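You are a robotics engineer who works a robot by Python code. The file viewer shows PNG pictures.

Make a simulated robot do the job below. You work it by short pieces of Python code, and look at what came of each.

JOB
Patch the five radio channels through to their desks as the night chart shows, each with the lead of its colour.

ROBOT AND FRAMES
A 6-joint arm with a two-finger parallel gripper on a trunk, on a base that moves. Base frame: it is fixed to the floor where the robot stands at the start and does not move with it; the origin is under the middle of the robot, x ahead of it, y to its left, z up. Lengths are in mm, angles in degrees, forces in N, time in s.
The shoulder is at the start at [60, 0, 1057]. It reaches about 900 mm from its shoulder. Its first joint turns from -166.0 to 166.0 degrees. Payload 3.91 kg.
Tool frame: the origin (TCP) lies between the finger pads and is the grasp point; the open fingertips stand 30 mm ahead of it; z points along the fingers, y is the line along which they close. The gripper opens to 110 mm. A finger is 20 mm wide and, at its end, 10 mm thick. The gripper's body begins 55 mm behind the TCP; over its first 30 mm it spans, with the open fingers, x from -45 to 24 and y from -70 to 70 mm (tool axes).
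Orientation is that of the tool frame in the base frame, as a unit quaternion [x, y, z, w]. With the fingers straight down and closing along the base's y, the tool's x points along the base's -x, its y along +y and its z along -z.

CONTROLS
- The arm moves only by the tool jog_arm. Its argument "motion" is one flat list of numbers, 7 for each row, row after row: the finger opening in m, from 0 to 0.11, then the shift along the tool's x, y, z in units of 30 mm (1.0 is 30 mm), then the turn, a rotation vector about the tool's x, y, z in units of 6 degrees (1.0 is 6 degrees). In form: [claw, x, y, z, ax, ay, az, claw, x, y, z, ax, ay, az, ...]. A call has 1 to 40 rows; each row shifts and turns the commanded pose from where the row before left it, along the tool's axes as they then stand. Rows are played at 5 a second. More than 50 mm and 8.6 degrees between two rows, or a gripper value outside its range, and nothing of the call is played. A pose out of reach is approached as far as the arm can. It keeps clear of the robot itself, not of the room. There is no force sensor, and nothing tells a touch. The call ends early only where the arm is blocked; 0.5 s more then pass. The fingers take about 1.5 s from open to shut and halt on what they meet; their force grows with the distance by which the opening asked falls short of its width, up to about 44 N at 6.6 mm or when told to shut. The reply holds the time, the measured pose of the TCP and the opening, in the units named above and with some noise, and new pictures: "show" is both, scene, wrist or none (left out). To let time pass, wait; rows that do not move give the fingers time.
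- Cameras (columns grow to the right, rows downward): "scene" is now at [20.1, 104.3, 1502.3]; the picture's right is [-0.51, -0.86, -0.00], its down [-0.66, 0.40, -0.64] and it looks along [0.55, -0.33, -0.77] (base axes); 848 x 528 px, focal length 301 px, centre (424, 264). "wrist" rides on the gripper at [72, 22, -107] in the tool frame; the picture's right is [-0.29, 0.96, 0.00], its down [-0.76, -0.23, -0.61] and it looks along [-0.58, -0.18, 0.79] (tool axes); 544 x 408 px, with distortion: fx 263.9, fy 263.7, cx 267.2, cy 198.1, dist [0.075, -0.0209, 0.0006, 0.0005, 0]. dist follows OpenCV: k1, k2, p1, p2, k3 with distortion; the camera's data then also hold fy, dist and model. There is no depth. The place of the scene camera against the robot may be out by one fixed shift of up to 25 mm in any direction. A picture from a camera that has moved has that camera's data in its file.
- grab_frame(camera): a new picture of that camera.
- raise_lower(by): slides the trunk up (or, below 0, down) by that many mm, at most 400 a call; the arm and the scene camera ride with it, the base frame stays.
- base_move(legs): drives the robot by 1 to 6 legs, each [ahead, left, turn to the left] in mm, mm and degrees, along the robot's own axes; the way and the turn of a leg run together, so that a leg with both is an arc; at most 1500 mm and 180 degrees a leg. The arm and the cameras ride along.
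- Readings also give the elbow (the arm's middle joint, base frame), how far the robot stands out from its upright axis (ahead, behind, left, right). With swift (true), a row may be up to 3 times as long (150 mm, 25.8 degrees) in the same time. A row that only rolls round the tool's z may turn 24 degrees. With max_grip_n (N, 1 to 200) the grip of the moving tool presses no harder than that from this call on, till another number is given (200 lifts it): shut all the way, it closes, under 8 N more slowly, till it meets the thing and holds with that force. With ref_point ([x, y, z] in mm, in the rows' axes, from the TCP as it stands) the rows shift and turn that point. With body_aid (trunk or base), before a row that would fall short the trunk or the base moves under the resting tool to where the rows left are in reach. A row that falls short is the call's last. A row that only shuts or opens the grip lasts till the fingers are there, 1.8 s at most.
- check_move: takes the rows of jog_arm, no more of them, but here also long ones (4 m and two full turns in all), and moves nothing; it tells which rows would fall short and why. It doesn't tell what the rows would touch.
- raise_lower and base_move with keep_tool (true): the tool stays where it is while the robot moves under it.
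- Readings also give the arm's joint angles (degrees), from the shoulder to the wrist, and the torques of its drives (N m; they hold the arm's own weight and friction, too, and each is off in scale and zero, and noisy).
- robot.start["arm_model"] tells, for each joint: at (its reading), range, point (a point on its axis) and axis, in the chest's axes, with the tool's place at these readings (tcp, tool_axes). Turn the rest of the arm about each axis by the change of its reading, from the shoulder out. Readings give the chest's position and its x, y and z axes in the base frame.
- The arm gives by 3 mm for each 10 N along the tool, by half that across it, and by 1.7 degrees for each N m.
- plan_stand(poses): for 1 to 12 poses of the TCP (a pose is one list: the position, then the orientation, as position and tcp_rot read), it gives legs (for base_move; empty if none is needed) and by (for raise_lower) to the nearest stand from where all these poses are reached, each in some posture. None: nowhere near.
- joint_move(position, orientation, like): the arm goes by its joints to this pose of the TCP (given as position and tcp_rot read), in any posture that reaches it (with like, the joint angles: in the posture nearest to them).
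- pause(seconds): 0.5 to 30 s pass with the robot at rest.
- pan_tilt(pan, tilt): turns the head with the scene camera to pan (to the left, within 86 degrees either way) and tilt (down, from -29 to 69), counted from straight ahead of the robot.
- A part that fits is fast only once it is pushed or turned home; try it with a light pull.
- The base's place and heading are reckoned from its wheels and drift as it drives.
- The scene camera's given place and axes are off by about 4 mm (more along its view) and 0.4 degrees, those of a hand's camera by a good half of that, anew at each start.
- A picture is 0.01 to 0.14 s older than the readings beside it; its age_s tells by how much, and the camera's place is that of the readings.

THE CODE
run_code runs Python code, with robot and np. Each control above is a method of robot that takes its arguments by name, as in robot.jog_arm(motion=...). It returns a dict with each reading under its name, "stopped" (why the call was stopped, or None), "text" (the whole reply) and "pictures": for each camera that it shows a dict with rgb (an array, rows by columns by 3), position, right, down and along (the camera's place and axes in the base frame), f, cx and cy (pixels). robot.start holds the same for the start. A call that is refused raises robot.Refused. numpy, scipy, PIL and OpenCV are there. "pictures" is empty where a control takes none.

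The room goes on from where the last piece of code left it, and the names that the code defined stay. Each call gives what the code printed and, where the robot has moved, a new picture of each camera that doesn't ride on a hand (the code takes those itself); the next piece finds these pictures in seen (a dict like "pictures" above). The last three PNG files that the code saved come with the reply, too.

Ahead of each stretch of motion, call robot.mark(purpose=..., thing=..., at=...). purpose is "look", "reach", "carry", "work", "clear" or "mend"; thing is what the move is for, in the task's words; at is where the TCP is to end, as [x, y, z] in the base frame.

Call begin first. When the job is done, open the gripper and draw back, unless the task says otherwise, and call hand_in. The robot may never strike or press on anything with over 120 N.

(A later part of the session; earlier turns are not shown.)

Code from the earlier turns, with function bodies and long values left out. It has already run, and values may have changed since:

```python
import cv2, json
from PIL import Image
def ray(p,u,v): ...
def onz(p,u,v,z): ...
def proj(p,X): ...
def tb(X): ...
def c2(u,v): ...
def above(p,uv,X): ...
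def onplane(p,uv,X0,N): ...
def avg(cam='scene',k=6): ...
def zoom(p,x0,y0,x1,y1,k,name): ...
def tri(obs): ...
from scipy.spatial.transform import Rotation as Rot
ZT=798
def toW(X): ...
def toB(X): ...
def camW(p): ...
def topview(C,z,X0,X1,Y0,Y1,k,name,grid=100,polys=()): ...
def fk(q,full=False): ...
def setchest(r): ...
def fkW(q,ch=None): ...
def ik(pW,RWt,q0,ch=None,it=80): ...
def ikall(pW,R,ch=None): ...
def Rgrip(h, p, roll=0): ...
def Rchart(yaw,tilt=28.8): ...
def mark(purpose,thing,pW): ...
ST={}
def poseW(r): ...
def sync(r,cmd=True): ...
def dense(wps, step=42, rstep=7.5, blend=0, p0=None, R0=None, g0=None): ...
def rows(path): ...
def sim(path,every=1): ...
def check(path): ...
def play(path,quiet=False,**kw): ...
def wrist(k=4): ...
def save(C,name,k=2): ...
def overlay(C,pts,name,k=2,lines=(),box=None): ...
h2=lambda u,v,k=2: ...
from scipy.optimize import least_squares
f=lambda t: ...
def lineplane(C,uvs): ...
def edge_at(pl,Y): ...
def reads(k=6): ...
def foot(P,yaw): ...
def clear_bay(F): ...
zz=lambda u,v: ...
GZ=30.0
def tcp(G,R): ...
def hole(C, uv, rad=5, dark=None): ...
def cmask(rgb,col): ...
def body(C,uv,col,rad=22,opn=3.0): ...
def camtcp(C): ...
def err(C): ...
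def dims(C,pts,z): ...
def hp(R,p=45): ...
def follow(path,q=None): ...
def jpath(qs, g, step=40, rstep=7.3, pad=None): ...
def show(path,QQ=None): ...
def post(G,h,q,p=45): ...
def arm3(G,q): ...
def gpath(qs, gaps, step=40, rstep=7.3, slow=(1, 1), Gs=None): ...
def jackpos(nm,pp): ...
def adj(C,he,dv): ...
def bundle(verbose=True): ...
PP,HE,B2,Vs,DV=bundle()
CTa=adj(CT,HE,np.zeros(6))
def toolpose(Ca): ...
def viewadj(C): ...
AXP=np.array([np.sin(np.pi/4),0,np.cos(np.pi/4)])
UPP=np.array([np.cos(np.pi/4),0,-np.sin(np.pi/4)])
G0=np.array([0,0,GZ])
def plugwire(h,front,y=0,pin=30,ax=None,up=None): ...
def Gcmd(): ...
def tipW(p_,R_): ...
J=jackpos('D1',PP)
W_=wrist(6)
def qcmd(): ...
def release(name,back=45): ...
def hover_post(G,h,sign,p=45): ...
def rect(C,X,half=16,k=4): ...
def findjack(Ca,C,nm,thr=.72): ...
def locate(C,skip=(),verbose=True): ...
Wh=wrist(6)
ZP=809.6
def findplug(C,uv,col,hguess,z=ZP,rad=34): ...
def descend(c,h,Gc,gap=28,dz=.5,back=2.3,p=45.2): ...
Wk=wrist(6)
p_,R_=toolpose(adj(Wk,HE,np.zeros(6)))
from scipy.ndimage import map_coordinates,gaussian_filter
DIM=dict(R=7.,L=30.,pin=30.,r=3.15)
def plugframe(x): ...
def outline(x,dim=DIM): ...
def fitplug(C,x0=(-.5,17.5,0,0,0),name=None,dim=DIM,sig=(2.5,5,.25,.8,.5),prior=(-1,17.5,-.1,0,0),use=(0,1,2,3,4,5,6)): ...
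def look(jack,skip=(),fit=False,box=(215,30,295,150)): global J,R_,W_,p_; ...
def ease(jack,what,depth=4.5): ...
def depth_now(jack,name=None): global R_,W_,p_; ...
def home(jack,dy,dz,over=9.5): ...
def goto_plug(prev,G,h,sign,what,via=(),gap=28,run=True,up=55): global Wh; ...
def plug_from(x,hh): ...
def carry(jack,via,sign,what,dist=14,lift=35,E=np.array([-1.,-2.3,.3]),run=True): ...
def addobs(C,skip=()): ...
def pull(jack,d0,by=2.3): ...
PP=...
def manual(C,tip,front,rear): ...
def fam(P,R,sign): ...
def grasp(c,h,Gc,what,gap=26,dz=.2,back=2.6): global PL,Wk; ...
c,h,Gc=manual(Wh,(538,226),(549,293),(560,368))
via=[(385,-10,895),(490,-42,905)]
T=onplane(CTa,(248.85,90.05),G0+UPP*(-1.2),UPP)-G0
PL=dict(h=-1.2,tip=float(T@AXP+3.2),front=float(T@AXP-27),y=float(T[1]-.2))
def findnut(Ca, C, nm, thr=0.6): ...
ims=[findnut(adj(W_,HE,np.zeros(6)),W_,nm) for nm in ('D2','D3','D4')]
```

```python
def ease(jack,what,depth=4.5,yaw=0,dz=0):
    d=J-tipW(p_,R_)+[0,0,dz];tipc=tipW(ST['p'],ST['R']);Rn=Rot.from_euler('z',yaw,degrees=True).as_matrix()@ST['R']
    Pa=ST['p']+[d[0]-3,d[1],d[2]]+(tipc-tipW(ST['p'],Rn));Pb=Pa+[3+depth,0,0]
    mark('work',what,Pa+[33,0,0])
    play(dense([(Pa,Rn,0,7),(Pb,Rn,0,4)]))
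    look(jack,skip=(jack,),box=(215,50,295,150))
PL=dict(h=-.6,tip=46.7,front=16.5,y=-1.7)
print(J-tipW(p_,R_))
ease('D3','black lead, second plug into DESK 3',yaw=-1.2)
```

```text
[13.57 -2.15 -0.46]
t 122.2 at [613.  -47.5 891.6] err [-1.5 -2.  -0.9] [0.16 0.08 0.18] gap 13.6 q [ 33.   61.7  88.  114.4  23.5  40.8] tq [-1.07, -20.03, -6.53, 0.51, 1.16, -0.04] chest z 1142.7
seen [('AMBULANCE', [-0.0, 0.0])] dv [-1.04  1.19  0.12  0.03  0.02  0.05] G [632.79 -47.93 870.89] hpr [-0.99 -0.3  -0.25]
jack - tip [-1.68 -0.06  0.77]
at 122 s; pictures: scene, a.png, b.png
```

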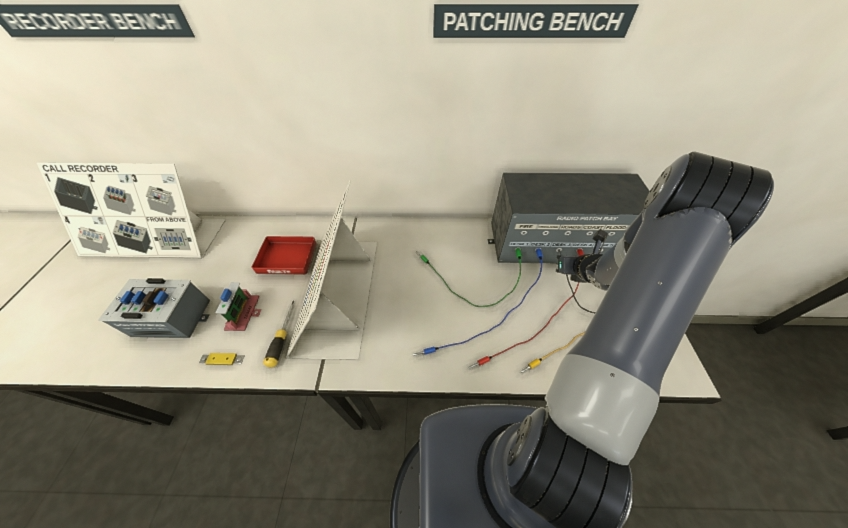

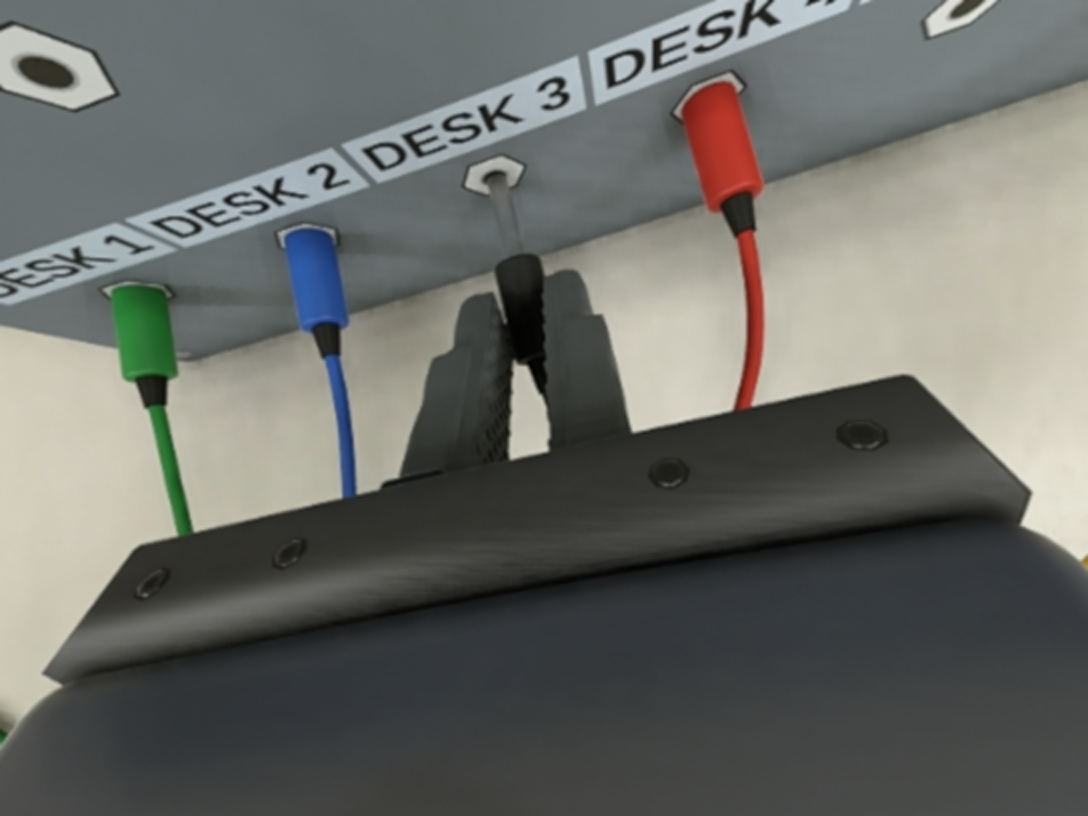

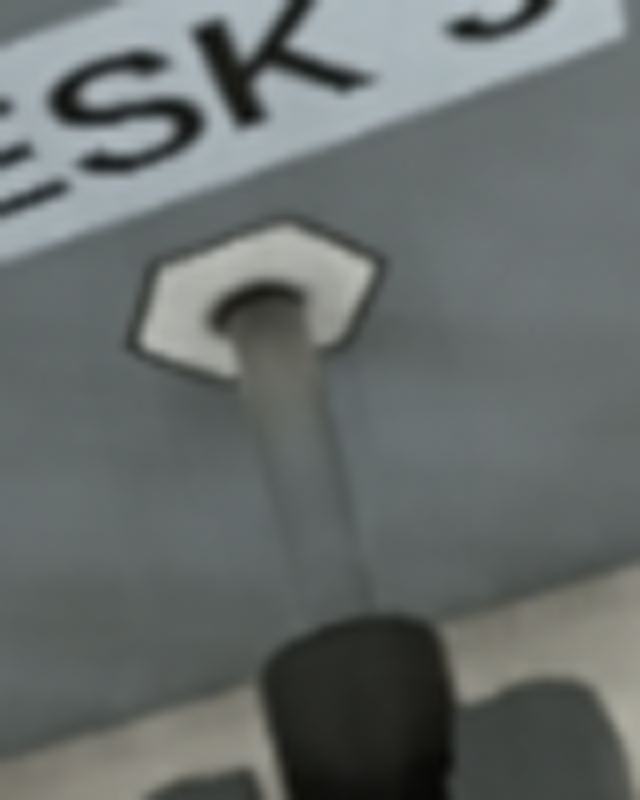

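```python
play(dense([(ST['p']+[-1,.6,1.3],None,0,4),(ST['p']+[3.5,.6,1.3],None,0,4.6)]))
look('D3',skip=('D3',),box=(215,50,295,150))
```

```text
t 123.0 at [618.3 -46.2 893.3] err [ 0.4 -1.3 -0.5] [ 0.22 -0.19  0.23] gap 13.6 q [ 32.7  61.9  87.2 113.7  23.4  41.8] tq [-0.2, -19.36, -4.44, 0.42, 0.35, -0.07] chest z 1144.2
seen [('AMBULANCE', [0.0, 0.0]), ('D5', [0.0, -0.0])] dv [-0.99 -0.21 -0.57 -0.09  0.01  0.07] G [638.79 -48.12 872.47] hpr [-0.92  0.02 -0.03]
jack - tip [-7.68  0.07 -1.06]
at 123 s; pictures: scene, a.png, b.png
```

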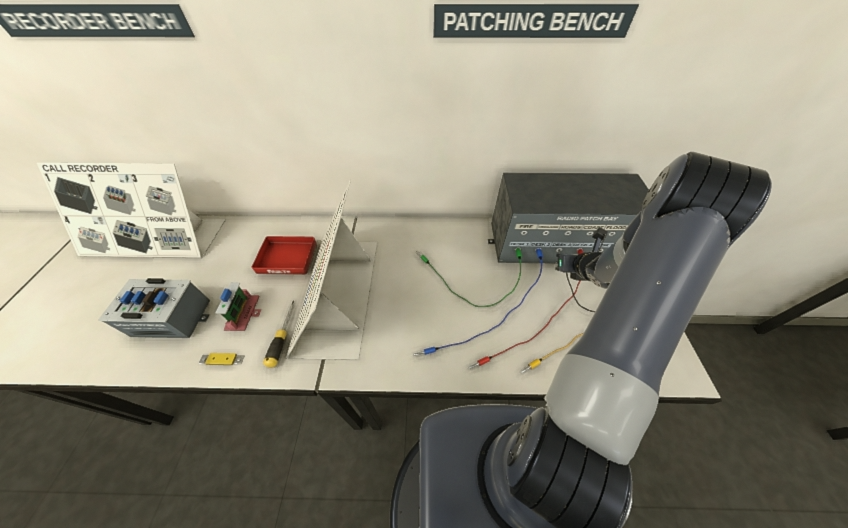

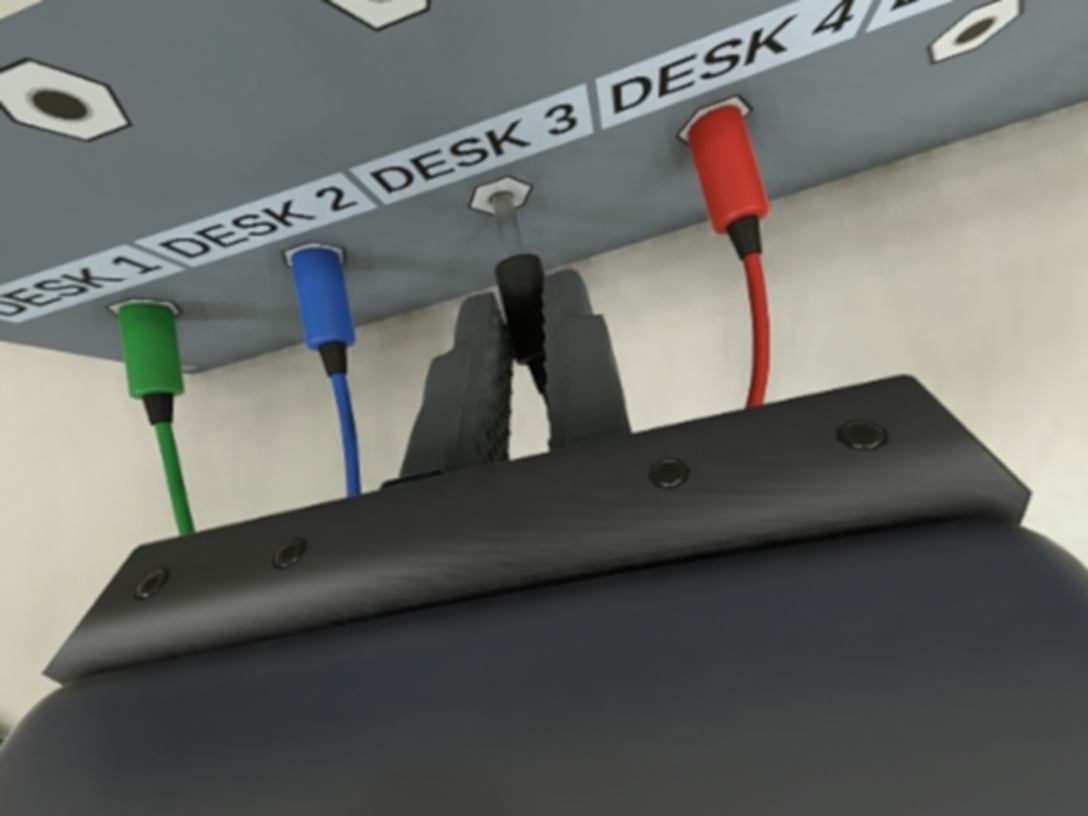

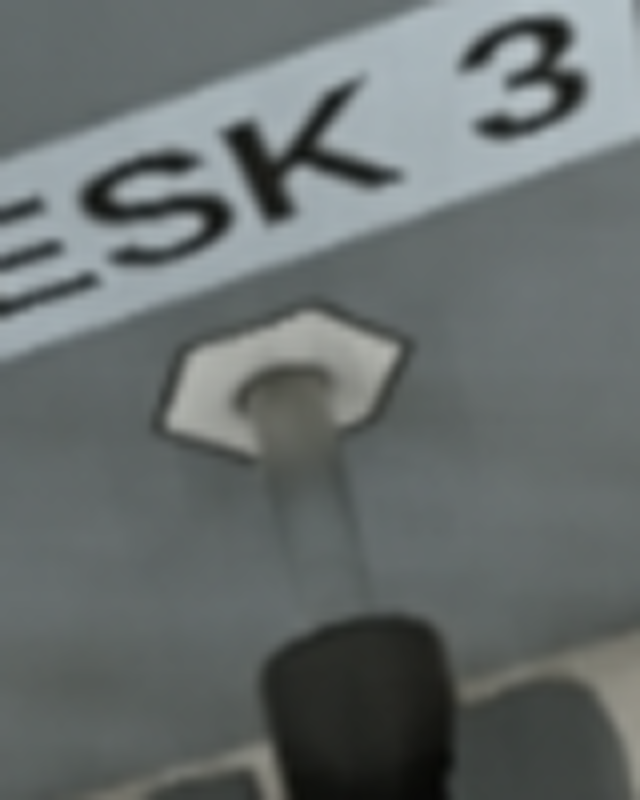

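```python
d=home('D3',.1,0,over=13)
if d[0]<-29.5: print(pull('D3',d))
C6=camW(avg());topview(C6,ZT+8,230,800,-420,620,1.5,'c.png')
```

```text
t 124.8 at [640.9 -45.4 892.9] err [-12.5  -0.6  -0.6] [-0.06  1.34  0.05] gap 13.6 q [ 30.8  63.4  82.4 107.7  20.4  49.8] tq [-6.6, -24.54, -14.6, 1.31, 3.13, 0.03] chest z 1142.8
pressed: jack - tip [-30.06  -0.38  -0.39] [('AMBULANCE', [37.5, 110.2]), ('ROADS', [204.7, 51.0]), ('D5', [502.6, 53.3])]
t 125.7 at [640.7 -45.6 892.7] err [ 2.3 -0.7 -1.1] [-0.18 -0.01  0.06] gap 13.6 q [ 31.1  63.1  83.3 110.   21.3  47.2] tq [0.98, -20.5, -2.75, 0.27, 0.43, 0.0] chest z 1143.5
pulled: jack - tip [-29.98  -0.51  -0.72]
True
at 126 s; pictures: scene, a.png, b.png, c.png
```

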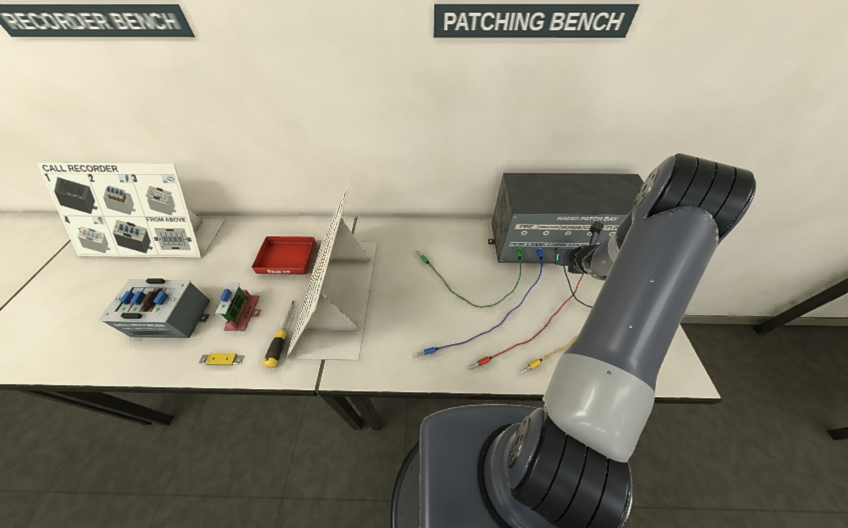

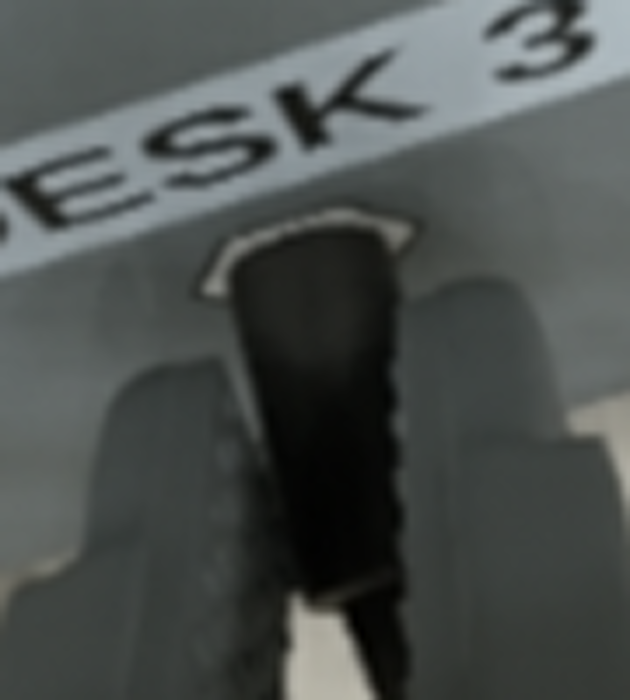

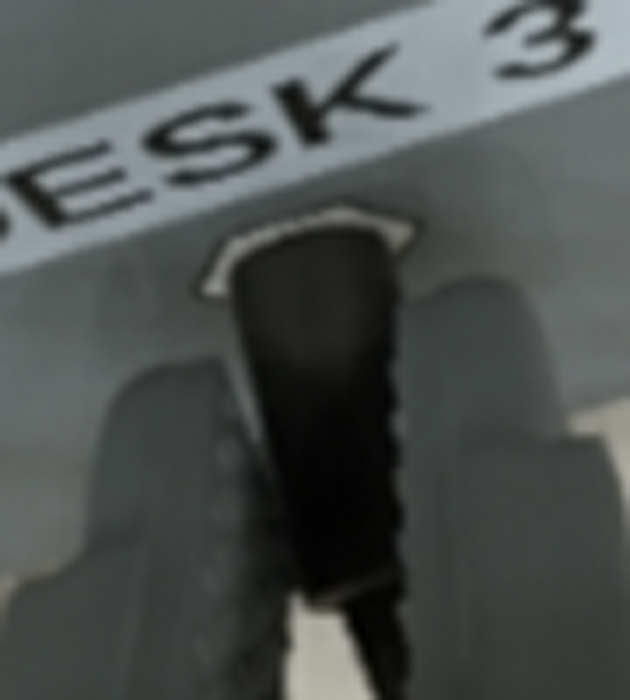

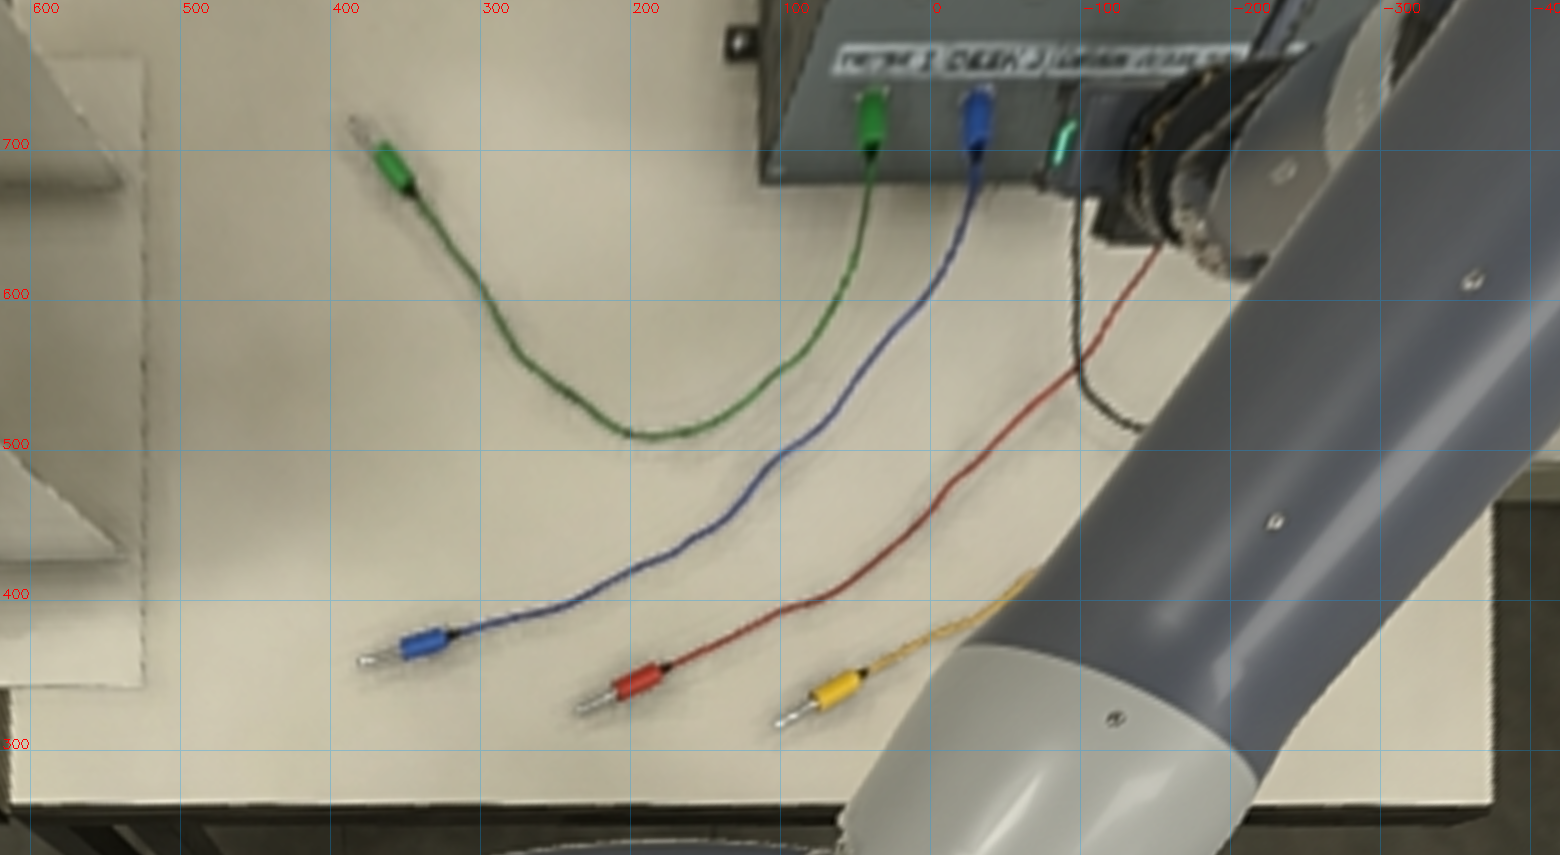

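```python
def goto_plug(prev,G,h,sign,what,via=(),gap=30,run=True,up=55,rise=40):
    rel=release(prev);q0=follow(rel);G0_=rel[-1][0]+rel[-1][1][:,2]*GZ
    a=np.array([np.cos(np.radians(h)),np.sin(np.radians(h)),0]);Ge=np.array(G,float)-a*8+[0,0,up]
    qe=hover_post(Ge,h,sign);G1=G0_+[-40,np.clip(Ge[1]-G0_[1],-20,20),rise];q1=post(G1,3,q0)
    pts=[G1]+[np.array(v,float) for v in via]+[Ge];L=np.r_[0,np.cumsum([np.linalg.norm(b-a_) for a_,b in zip(pts[:-1],pts[1:])])]
    qs=[q0,q1]+[arm3(v,q1+(qe-q1)*l/L[-1]) for v,l in zip(pts[1:-1],L[1:-1])]+[qe]
    pth,QQ=gpath(qs,np.linspace(30,gap,len(qs)),slow=(1,2),Gs=[G0_]+pts)
    txt=robot.check_move(motion=rows(rel+pth))['text']
    if not run: show(pth,QQ);print(txt);return
    assert 'every row' in txt,txt
    play(rel,quiet=True)
    mark('reach',what,tcp(G,Rgrip(h,45)))
    play(pth)
    global Wh,uvh
    Wh=wrist(6);save(Wh,'a.png');uvh=proj(adj(Wh,HE,np.zeros(6)),(G[0],G[1],ZP))[0];print(uvh*2)
goto_plug('black lead, second plug',(339,81,810),119,0,'yellow lead, second plug',rise=30)
c,h,Gc=findplug(Wh,uvh,'yellow',120)
```

```text
t 131.3 at [354.1  55.1 885.6] err [ 0.9 -0.4 -0.6] [ 0.05  0.24 -0.05] gap 30.4 q [39.2 61.5 91.6 16.9 70.5 10.9] tq [-0.21, -18.56, -1.53, 0.25, 0.8, 0.03] chest z 1144.1
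[551.26 322.92]
yellow centre [338.73  82.19] size [13.6  30.21] heading 120.7 G cam [345.3   71.32 863.45] G read [343.69  73.66 864.44] G cmd [342.83  74.01 865.02]
at 131 s; pictures: scene, a.png
```

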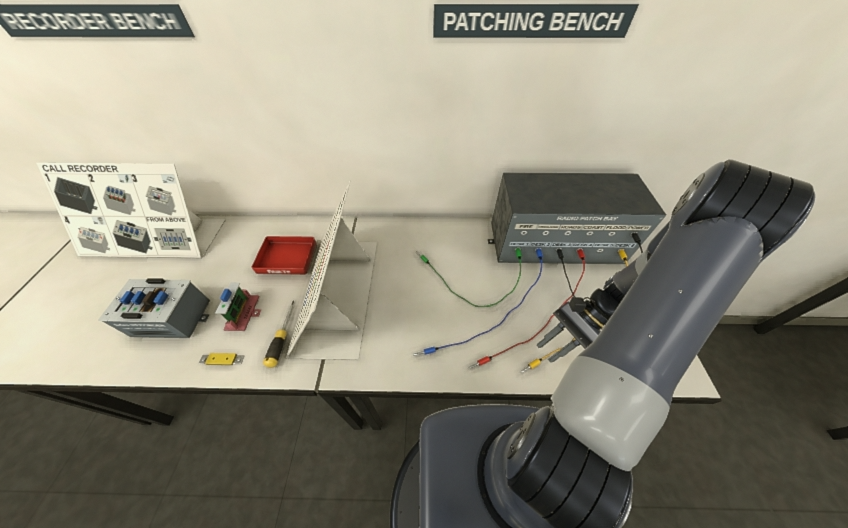

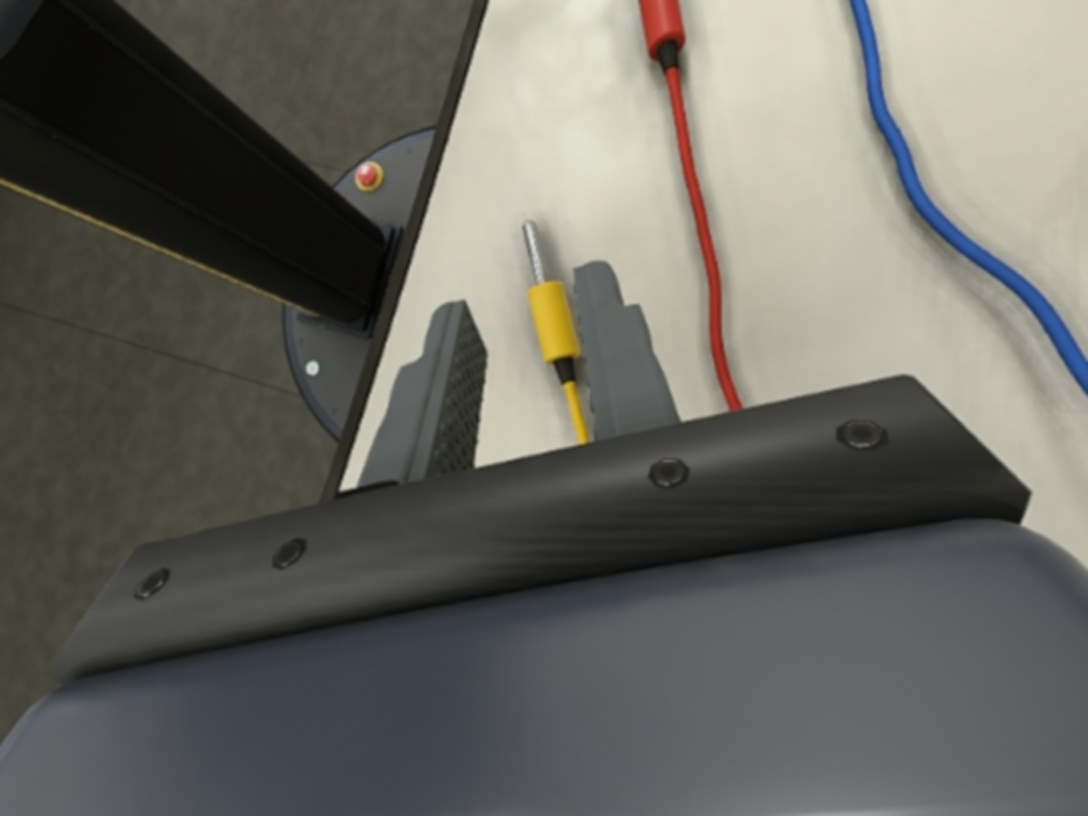

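```python
import inspect
from scipy.ndimage import spline_filter
def fitplug(C,x0=(-.5,16.5,0,0,0),name=None,dim=DIM,sig=(2.5,5,.25,.8,.5),prior=(-.5,16.5,0,0,0),stages=((3.5,(3,4,5,6)),(2,(3,4,5,6)),(1.2,range(7)),(1.0,range(7)))):
    imf=[spline_filter(gaussian_filter(C['rgb'][...,i].astype(float),.5)) for i in range(3)];x=np.array(x0,float)
    val=lambda S:np.stack([map_coordinates(ch,[S[:,1],S[:,0]],order=3,prefilter=False) for ch in imf],1)
    for rng,use in stages:
        cs=outline(x,dim);tg=[];ts=np.arange(-rng,rng+.01,.1)
        for ci,c_ in enumerate(cs):
            if ci not in use: continue
            tan=np.gradient(c_,axis=0);nr=np.stack([-tan[:,1],tan[:,0]],1);nr/=np.linalg.norm(nr,axis=1)[:,None]
            for j,(u,n_) in enumerate(zip(c_,nr)):
                S=u+ts[:,None]*n_;g=np.linalg.norm(val(S+.4*n_)-val(S-.4*n_),axis=1);k=g.argmax()
                if 0<k<len(ts)-1 and g[k]>4: tg.append((ci,j,S[k],n_))
        def res(x):
            cs=outline(x,dim);return np.r_[[(cs[ci][j]-u)@n_/.45 for ci,j,u,n_ in tg],(x-prior)/np.array(sig)]
        o=least_squares(res,x,loss='soft_l1');x=o.x
    if name:
        k=8;x0_,y0_=225,70;I=cv2.resize(C['rgb'][70:195,225:295],None,fx=k,fy=k,interpolation=cv2.INTER_CUBIC)
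        for c_ in outline(x,dim): cv2.polylines(I,[(((c_-[x0_,y0_]+.5)*k-.5)*16).astype(np.int32)],False,(255,0,255),1,cv2.LINE_AA,4)
        for ci,j,u,n_ in tg: cv2.circle(I,tuple((((u-[x0_,y0_]+.5)*k-.5)).astype(int).tolist()),2,(0,255,255),-1)
        Image.fromarray(I).save(name)
    F,ax=plugframe(x);T=F+ax*dim['pin']-G0
    print('plug h,front,y,yaw,pitch',x,'tip ahead %.1f up %.1f y %.1f'%(T@AXP,T@UPP,T[1]),'n',len(tg),'rms %.2f'%np.sqrt(np.mean(o.fun[:-5]**2)))
    return x
grasp(c,h,Gc,'yellow lead, second plug',dz=-.5)
assert 12<ST['r']['finger_gap']<14.5
via=[(400,40,915),(495,-25,965)]
carry('ROADS',via,1,'yellow lead, second plug to ROADS',E=np.array([-.5,-1.3,.0]))
look('ROADS');x=fitplug(W_,name='c.png')
```

```text
t 132.9 at [349.5  61.6 831.4] err [ 1.1 -2.9 -0.1] [0.11 0.17 0.21] gap 13.6 q [38.3 69.2 89.5 17.  65.   8.6] tq [0.1, -18.65, -1.18, 0.11, 0.83, -0.1] chest z 1144.0
G z cam, read, cmd [811.79 810.18 810.17] [120.93  -0.16  -0.02]
plug h,front,y,yaw,pitch [ 0.92 16.54  0.07 -0.37 -0.69] tip ahead 46.5 up 0.3 y -0.3 n 52 rms 0.69
{'h': -0.8543693350654721, 'tip': 47.44883453701204, 'front': 17.248834537012037, 'y': -0.8904858942653895}
t 137.6 at [596.8 -48.7 966.7] err [ 1.1 -2.9 -0.8] [-0.03 -0.19 -0.08] gap 13.6 q [34.6 50.3 93.  97.9 23.2 56.4] tq [-0.32, -18.23, -4.2, 0.2, 0.39, -0.02] chest z 1144.1
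seen [('FIRE', [0.0, -0.0]), ('AMBULANCE', [0.0, -0.0]), ('ROADS', [-0.1, 0.0]), ('COAST', [-0.0, -0.0]), ('D5', [0.1, 0.0])] dv [-0.68 -0.16  0.4  -0.12  0.04 -0.05] G [617.52 -49.97 946.06] hpr [-0.04  0.06  0.22]
jack - tip [12.86  2.02  0.14]
plug h,front,y,yaw,pitch [ 1.33 16.36  0.17 -0.56  0.1 ] tip ahead 46.4 up 1.4 y -0.4 n 46 rms 0.88
at 138 s; pictures: scene, a.png, b.png, c.png
```

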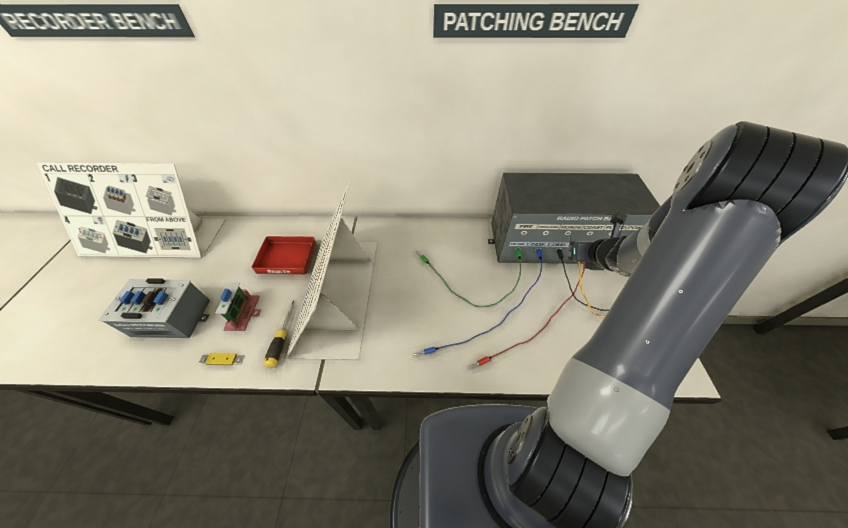

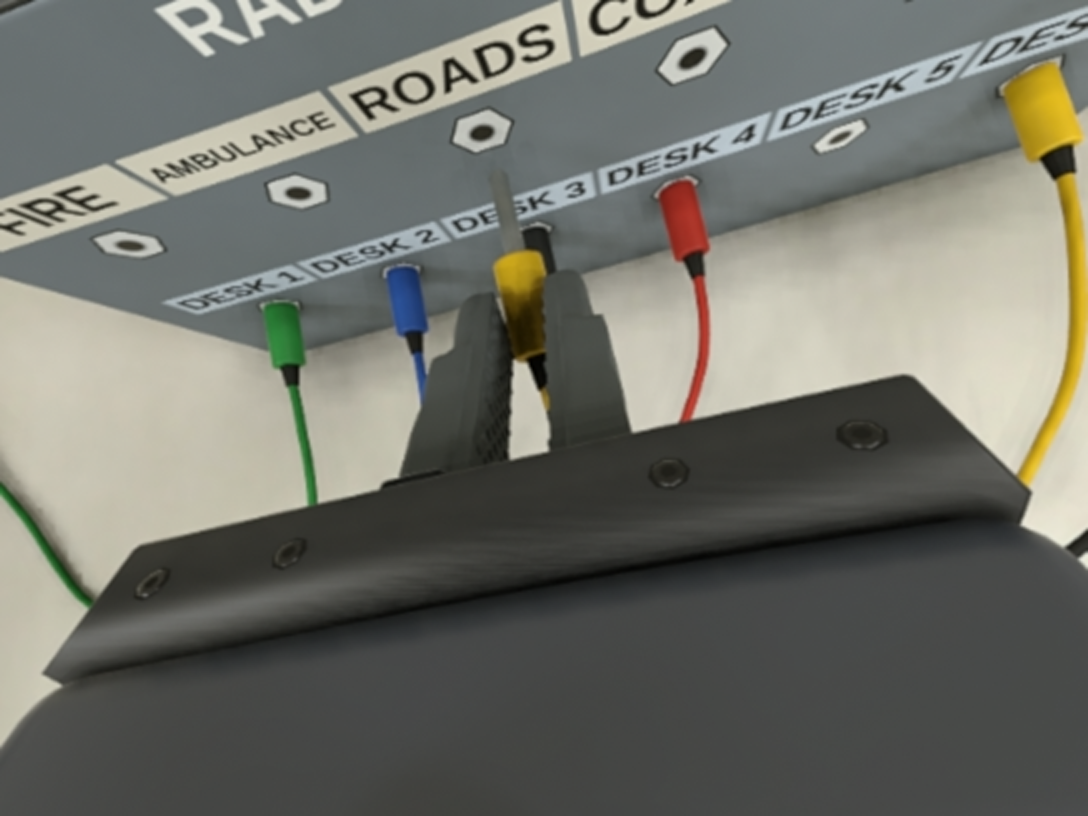

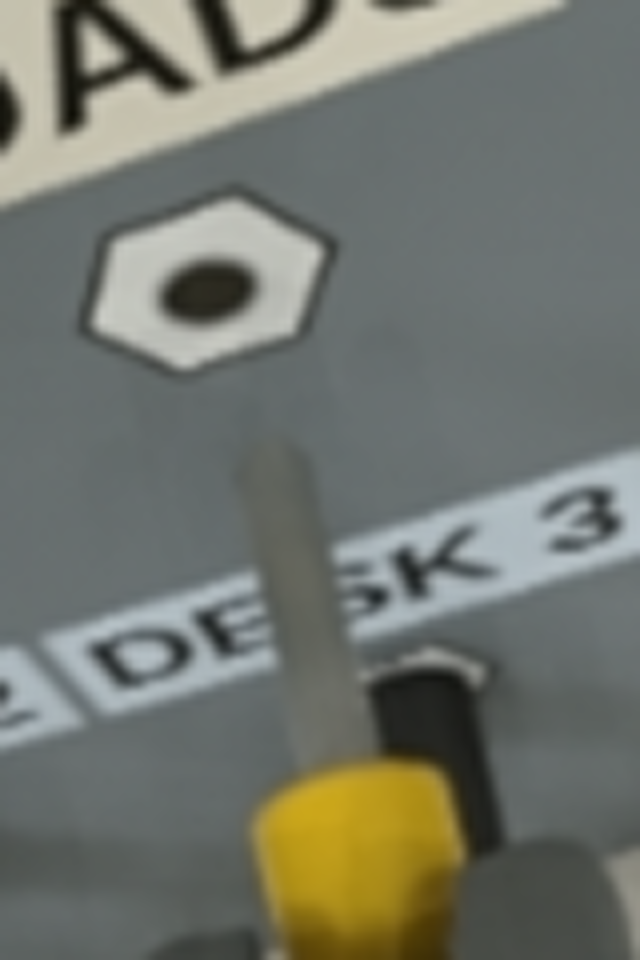

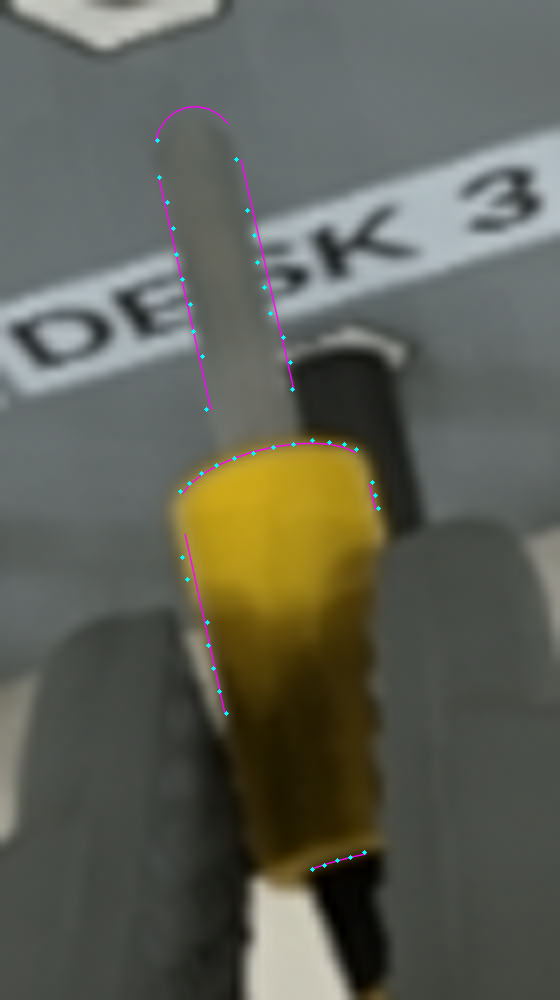

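```python
ease('ROADS','yellow lead, second plug into ROADS',yaw=-.3)
```

```text
t 139.1 at [612.7 -47.2 968.3] err [-0.4 -3.8  0.7] [-0.08 -0.29 -0.29] gap 13.6 q [33.  51.2 90.6 96.5 21.8 59.7] tq [-0.97, -17.83, -4.38, 0.25, 0.41, -0.12] chest z 1144.1
seen [('FIRE', [-0.0, 0.1]), ('AMBULANCE', [-0.0, 0.0]), ('COAST', [-0.0, 0.0]), ('D5', [0.1, -0.1])] dv [-1.16  0.47  0.74 -0.08  0.01  0.12] G [633.67 -47.7  947.35] hpr [-0.56  0.12  0.28]
jack - tip [-3.3   0.18 -1.2 ]
at 139 s; pictures: scene, a.png, b.png
```

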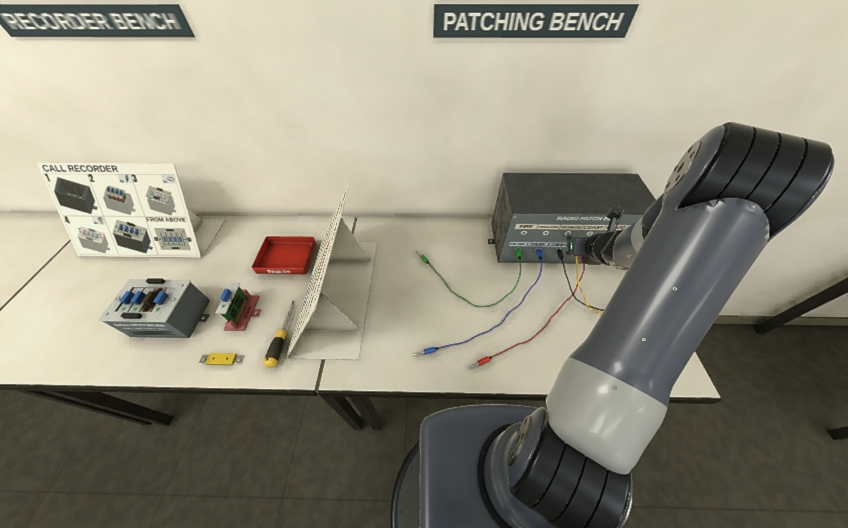

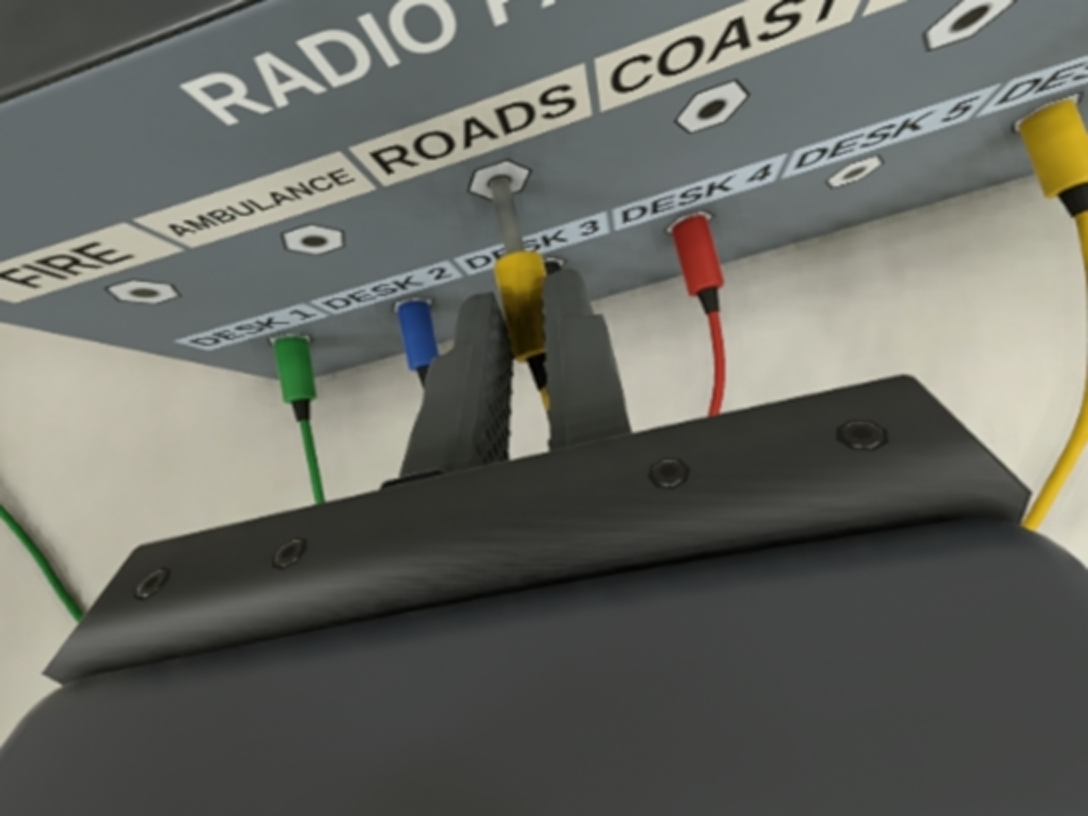

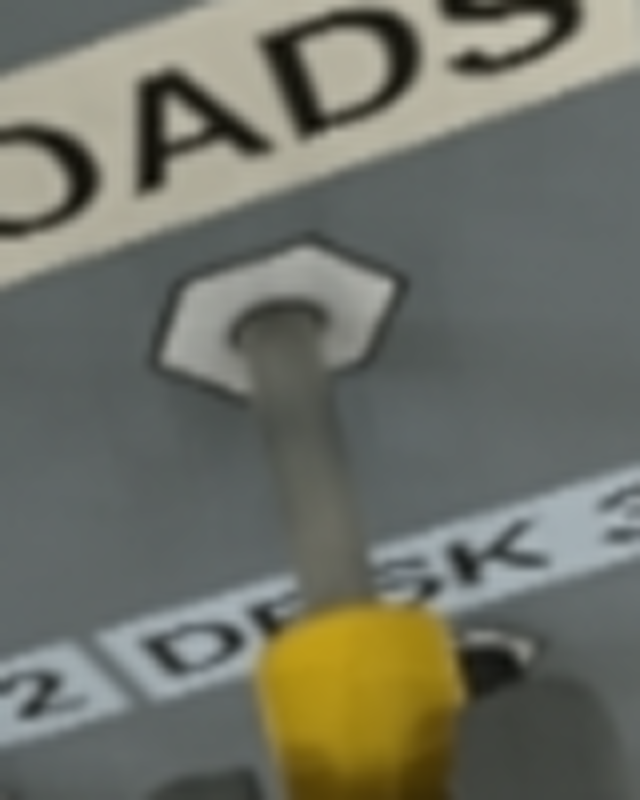

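```python
d=home('ROADS',.1,-.3,over=13)
if d[0]<-29.5: print(pull('ROADS',d))
C6=camW(avg());topview(C6,ZT+8,230,800,-420,620,1.3,'c.png')
```

```text
t 141.3 at [639.7 -45.  968.8] err [-13.2  -1.7   1.8] [-0.23  1.06 -0.27] gap 13.5 q [30.9 53.6 84.8 87.1 19.9 71.1] tq [-7.09, -21.2, -13.29, 1.55, 1.72, -0.01] chest z 1142.9
pressed: jack - tip [-29.79  -0.38   0.11] [('FIRE', [75.8, 183.1]), ('AMBULANCE', [163.4, 158.2]), ('COAST', [368.9, 96.1]), ('FLOOD', [504.3, 53.2]), ('D5', [438.0, 115.1])]
t 142.4 at [639.5 -45.3 968.8] err [ 1.7 -2.   1.5] [-0.14 -0.07 -0.07] gap 13.5 q [31.4 53.1 85.7 89.5 20.6 68.3] tq [-1.02, -17.8, -2.84, 0.03, 0.6, -0.03] chest z 1144.3
pulled: jack - tip [-29.73  -0.55  -0.4 ]
True
at 142 s; pictures: scene, a.png, b.png, c.png
```

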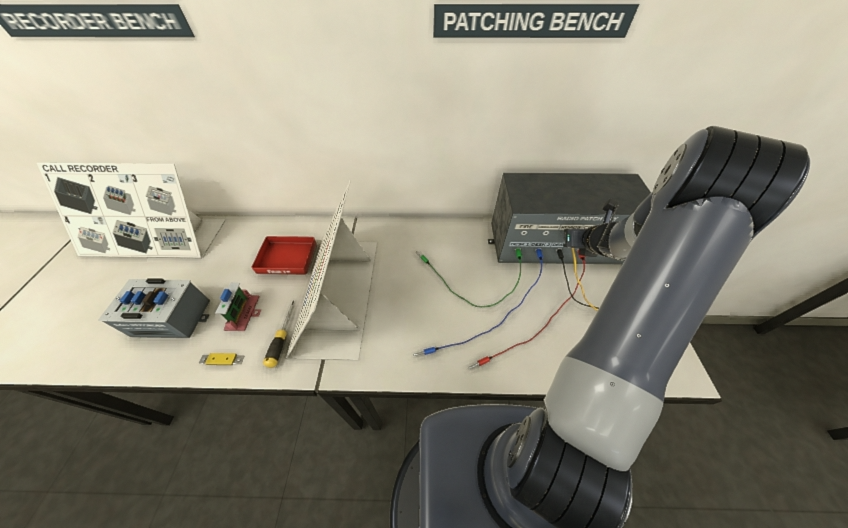

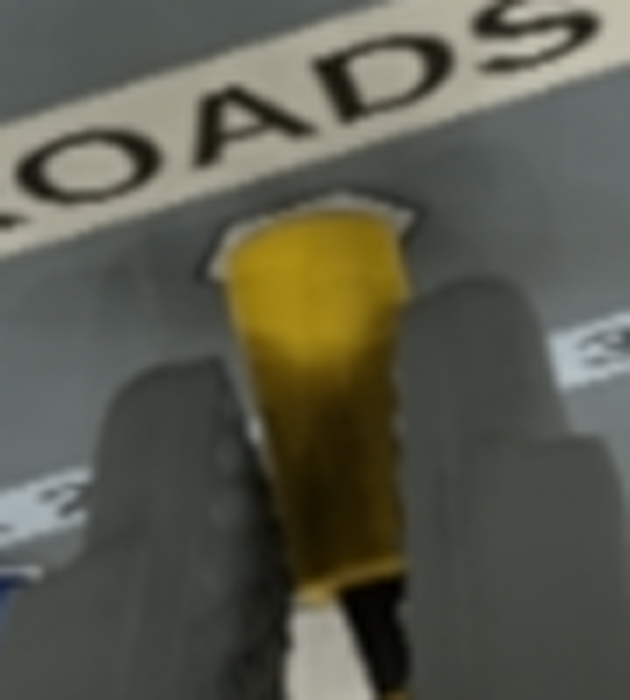

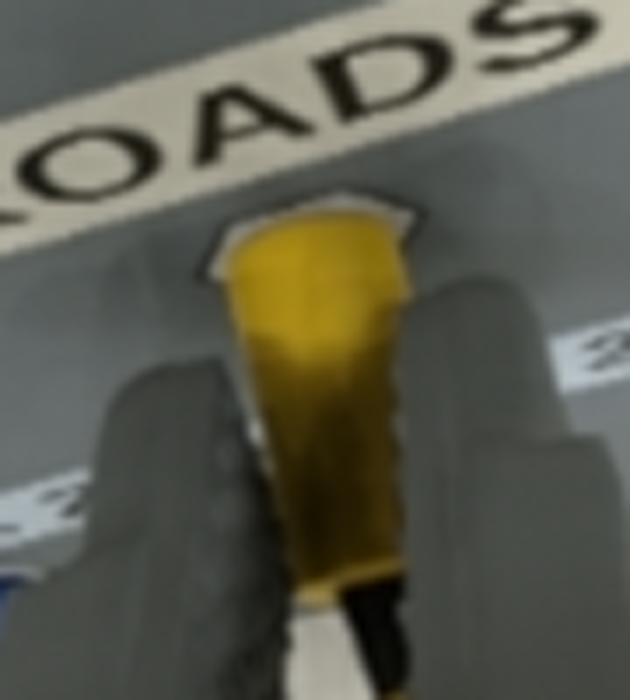

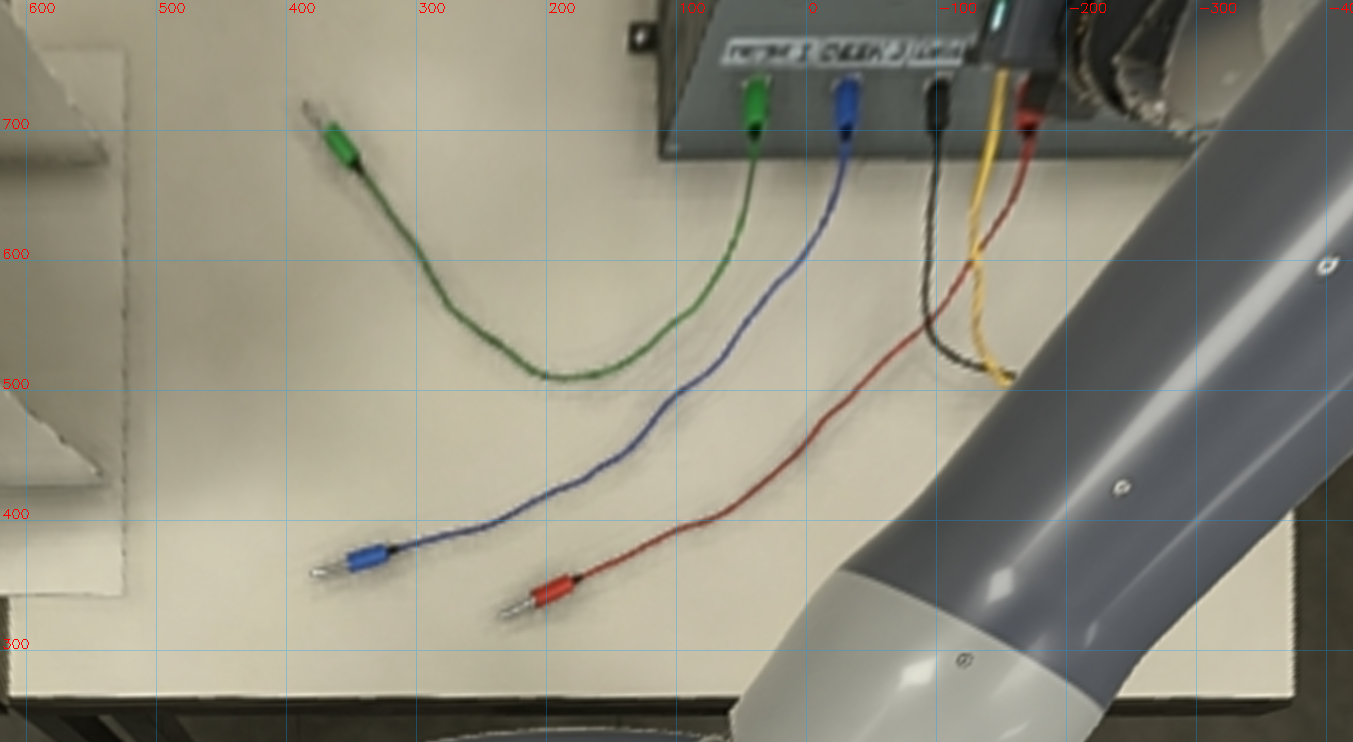

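```python
goto_plug('yellow lead, second plug',(371,358,810),105,0,'blue lead, second plug',rise=20)
c,h,Gc=findplug(Wh,uvh,'blue',105)
```

```text
t 148.1 at [380.  328.5 883.8] err [ 1.4 -1.3 -2.4] [-0.14 -0.09 -0.09] gap 30.5 q [  2.   57.4 110.7  63.9  49.1  15. ] tq [-0.14, -14.88, -0.75, 0.09, 0.87, -0.02] chest z 1143.9
[548.42 329.87]
blue centre [369.85 358.08] size [13.64 30.6 ] heading 106.9 G cam [375.42 350.07 863.52] G read [374.55 348.99 862.53] G cmd [373.07 350.29 865.  ]
at 148 s; pictures: scene, a.png
```

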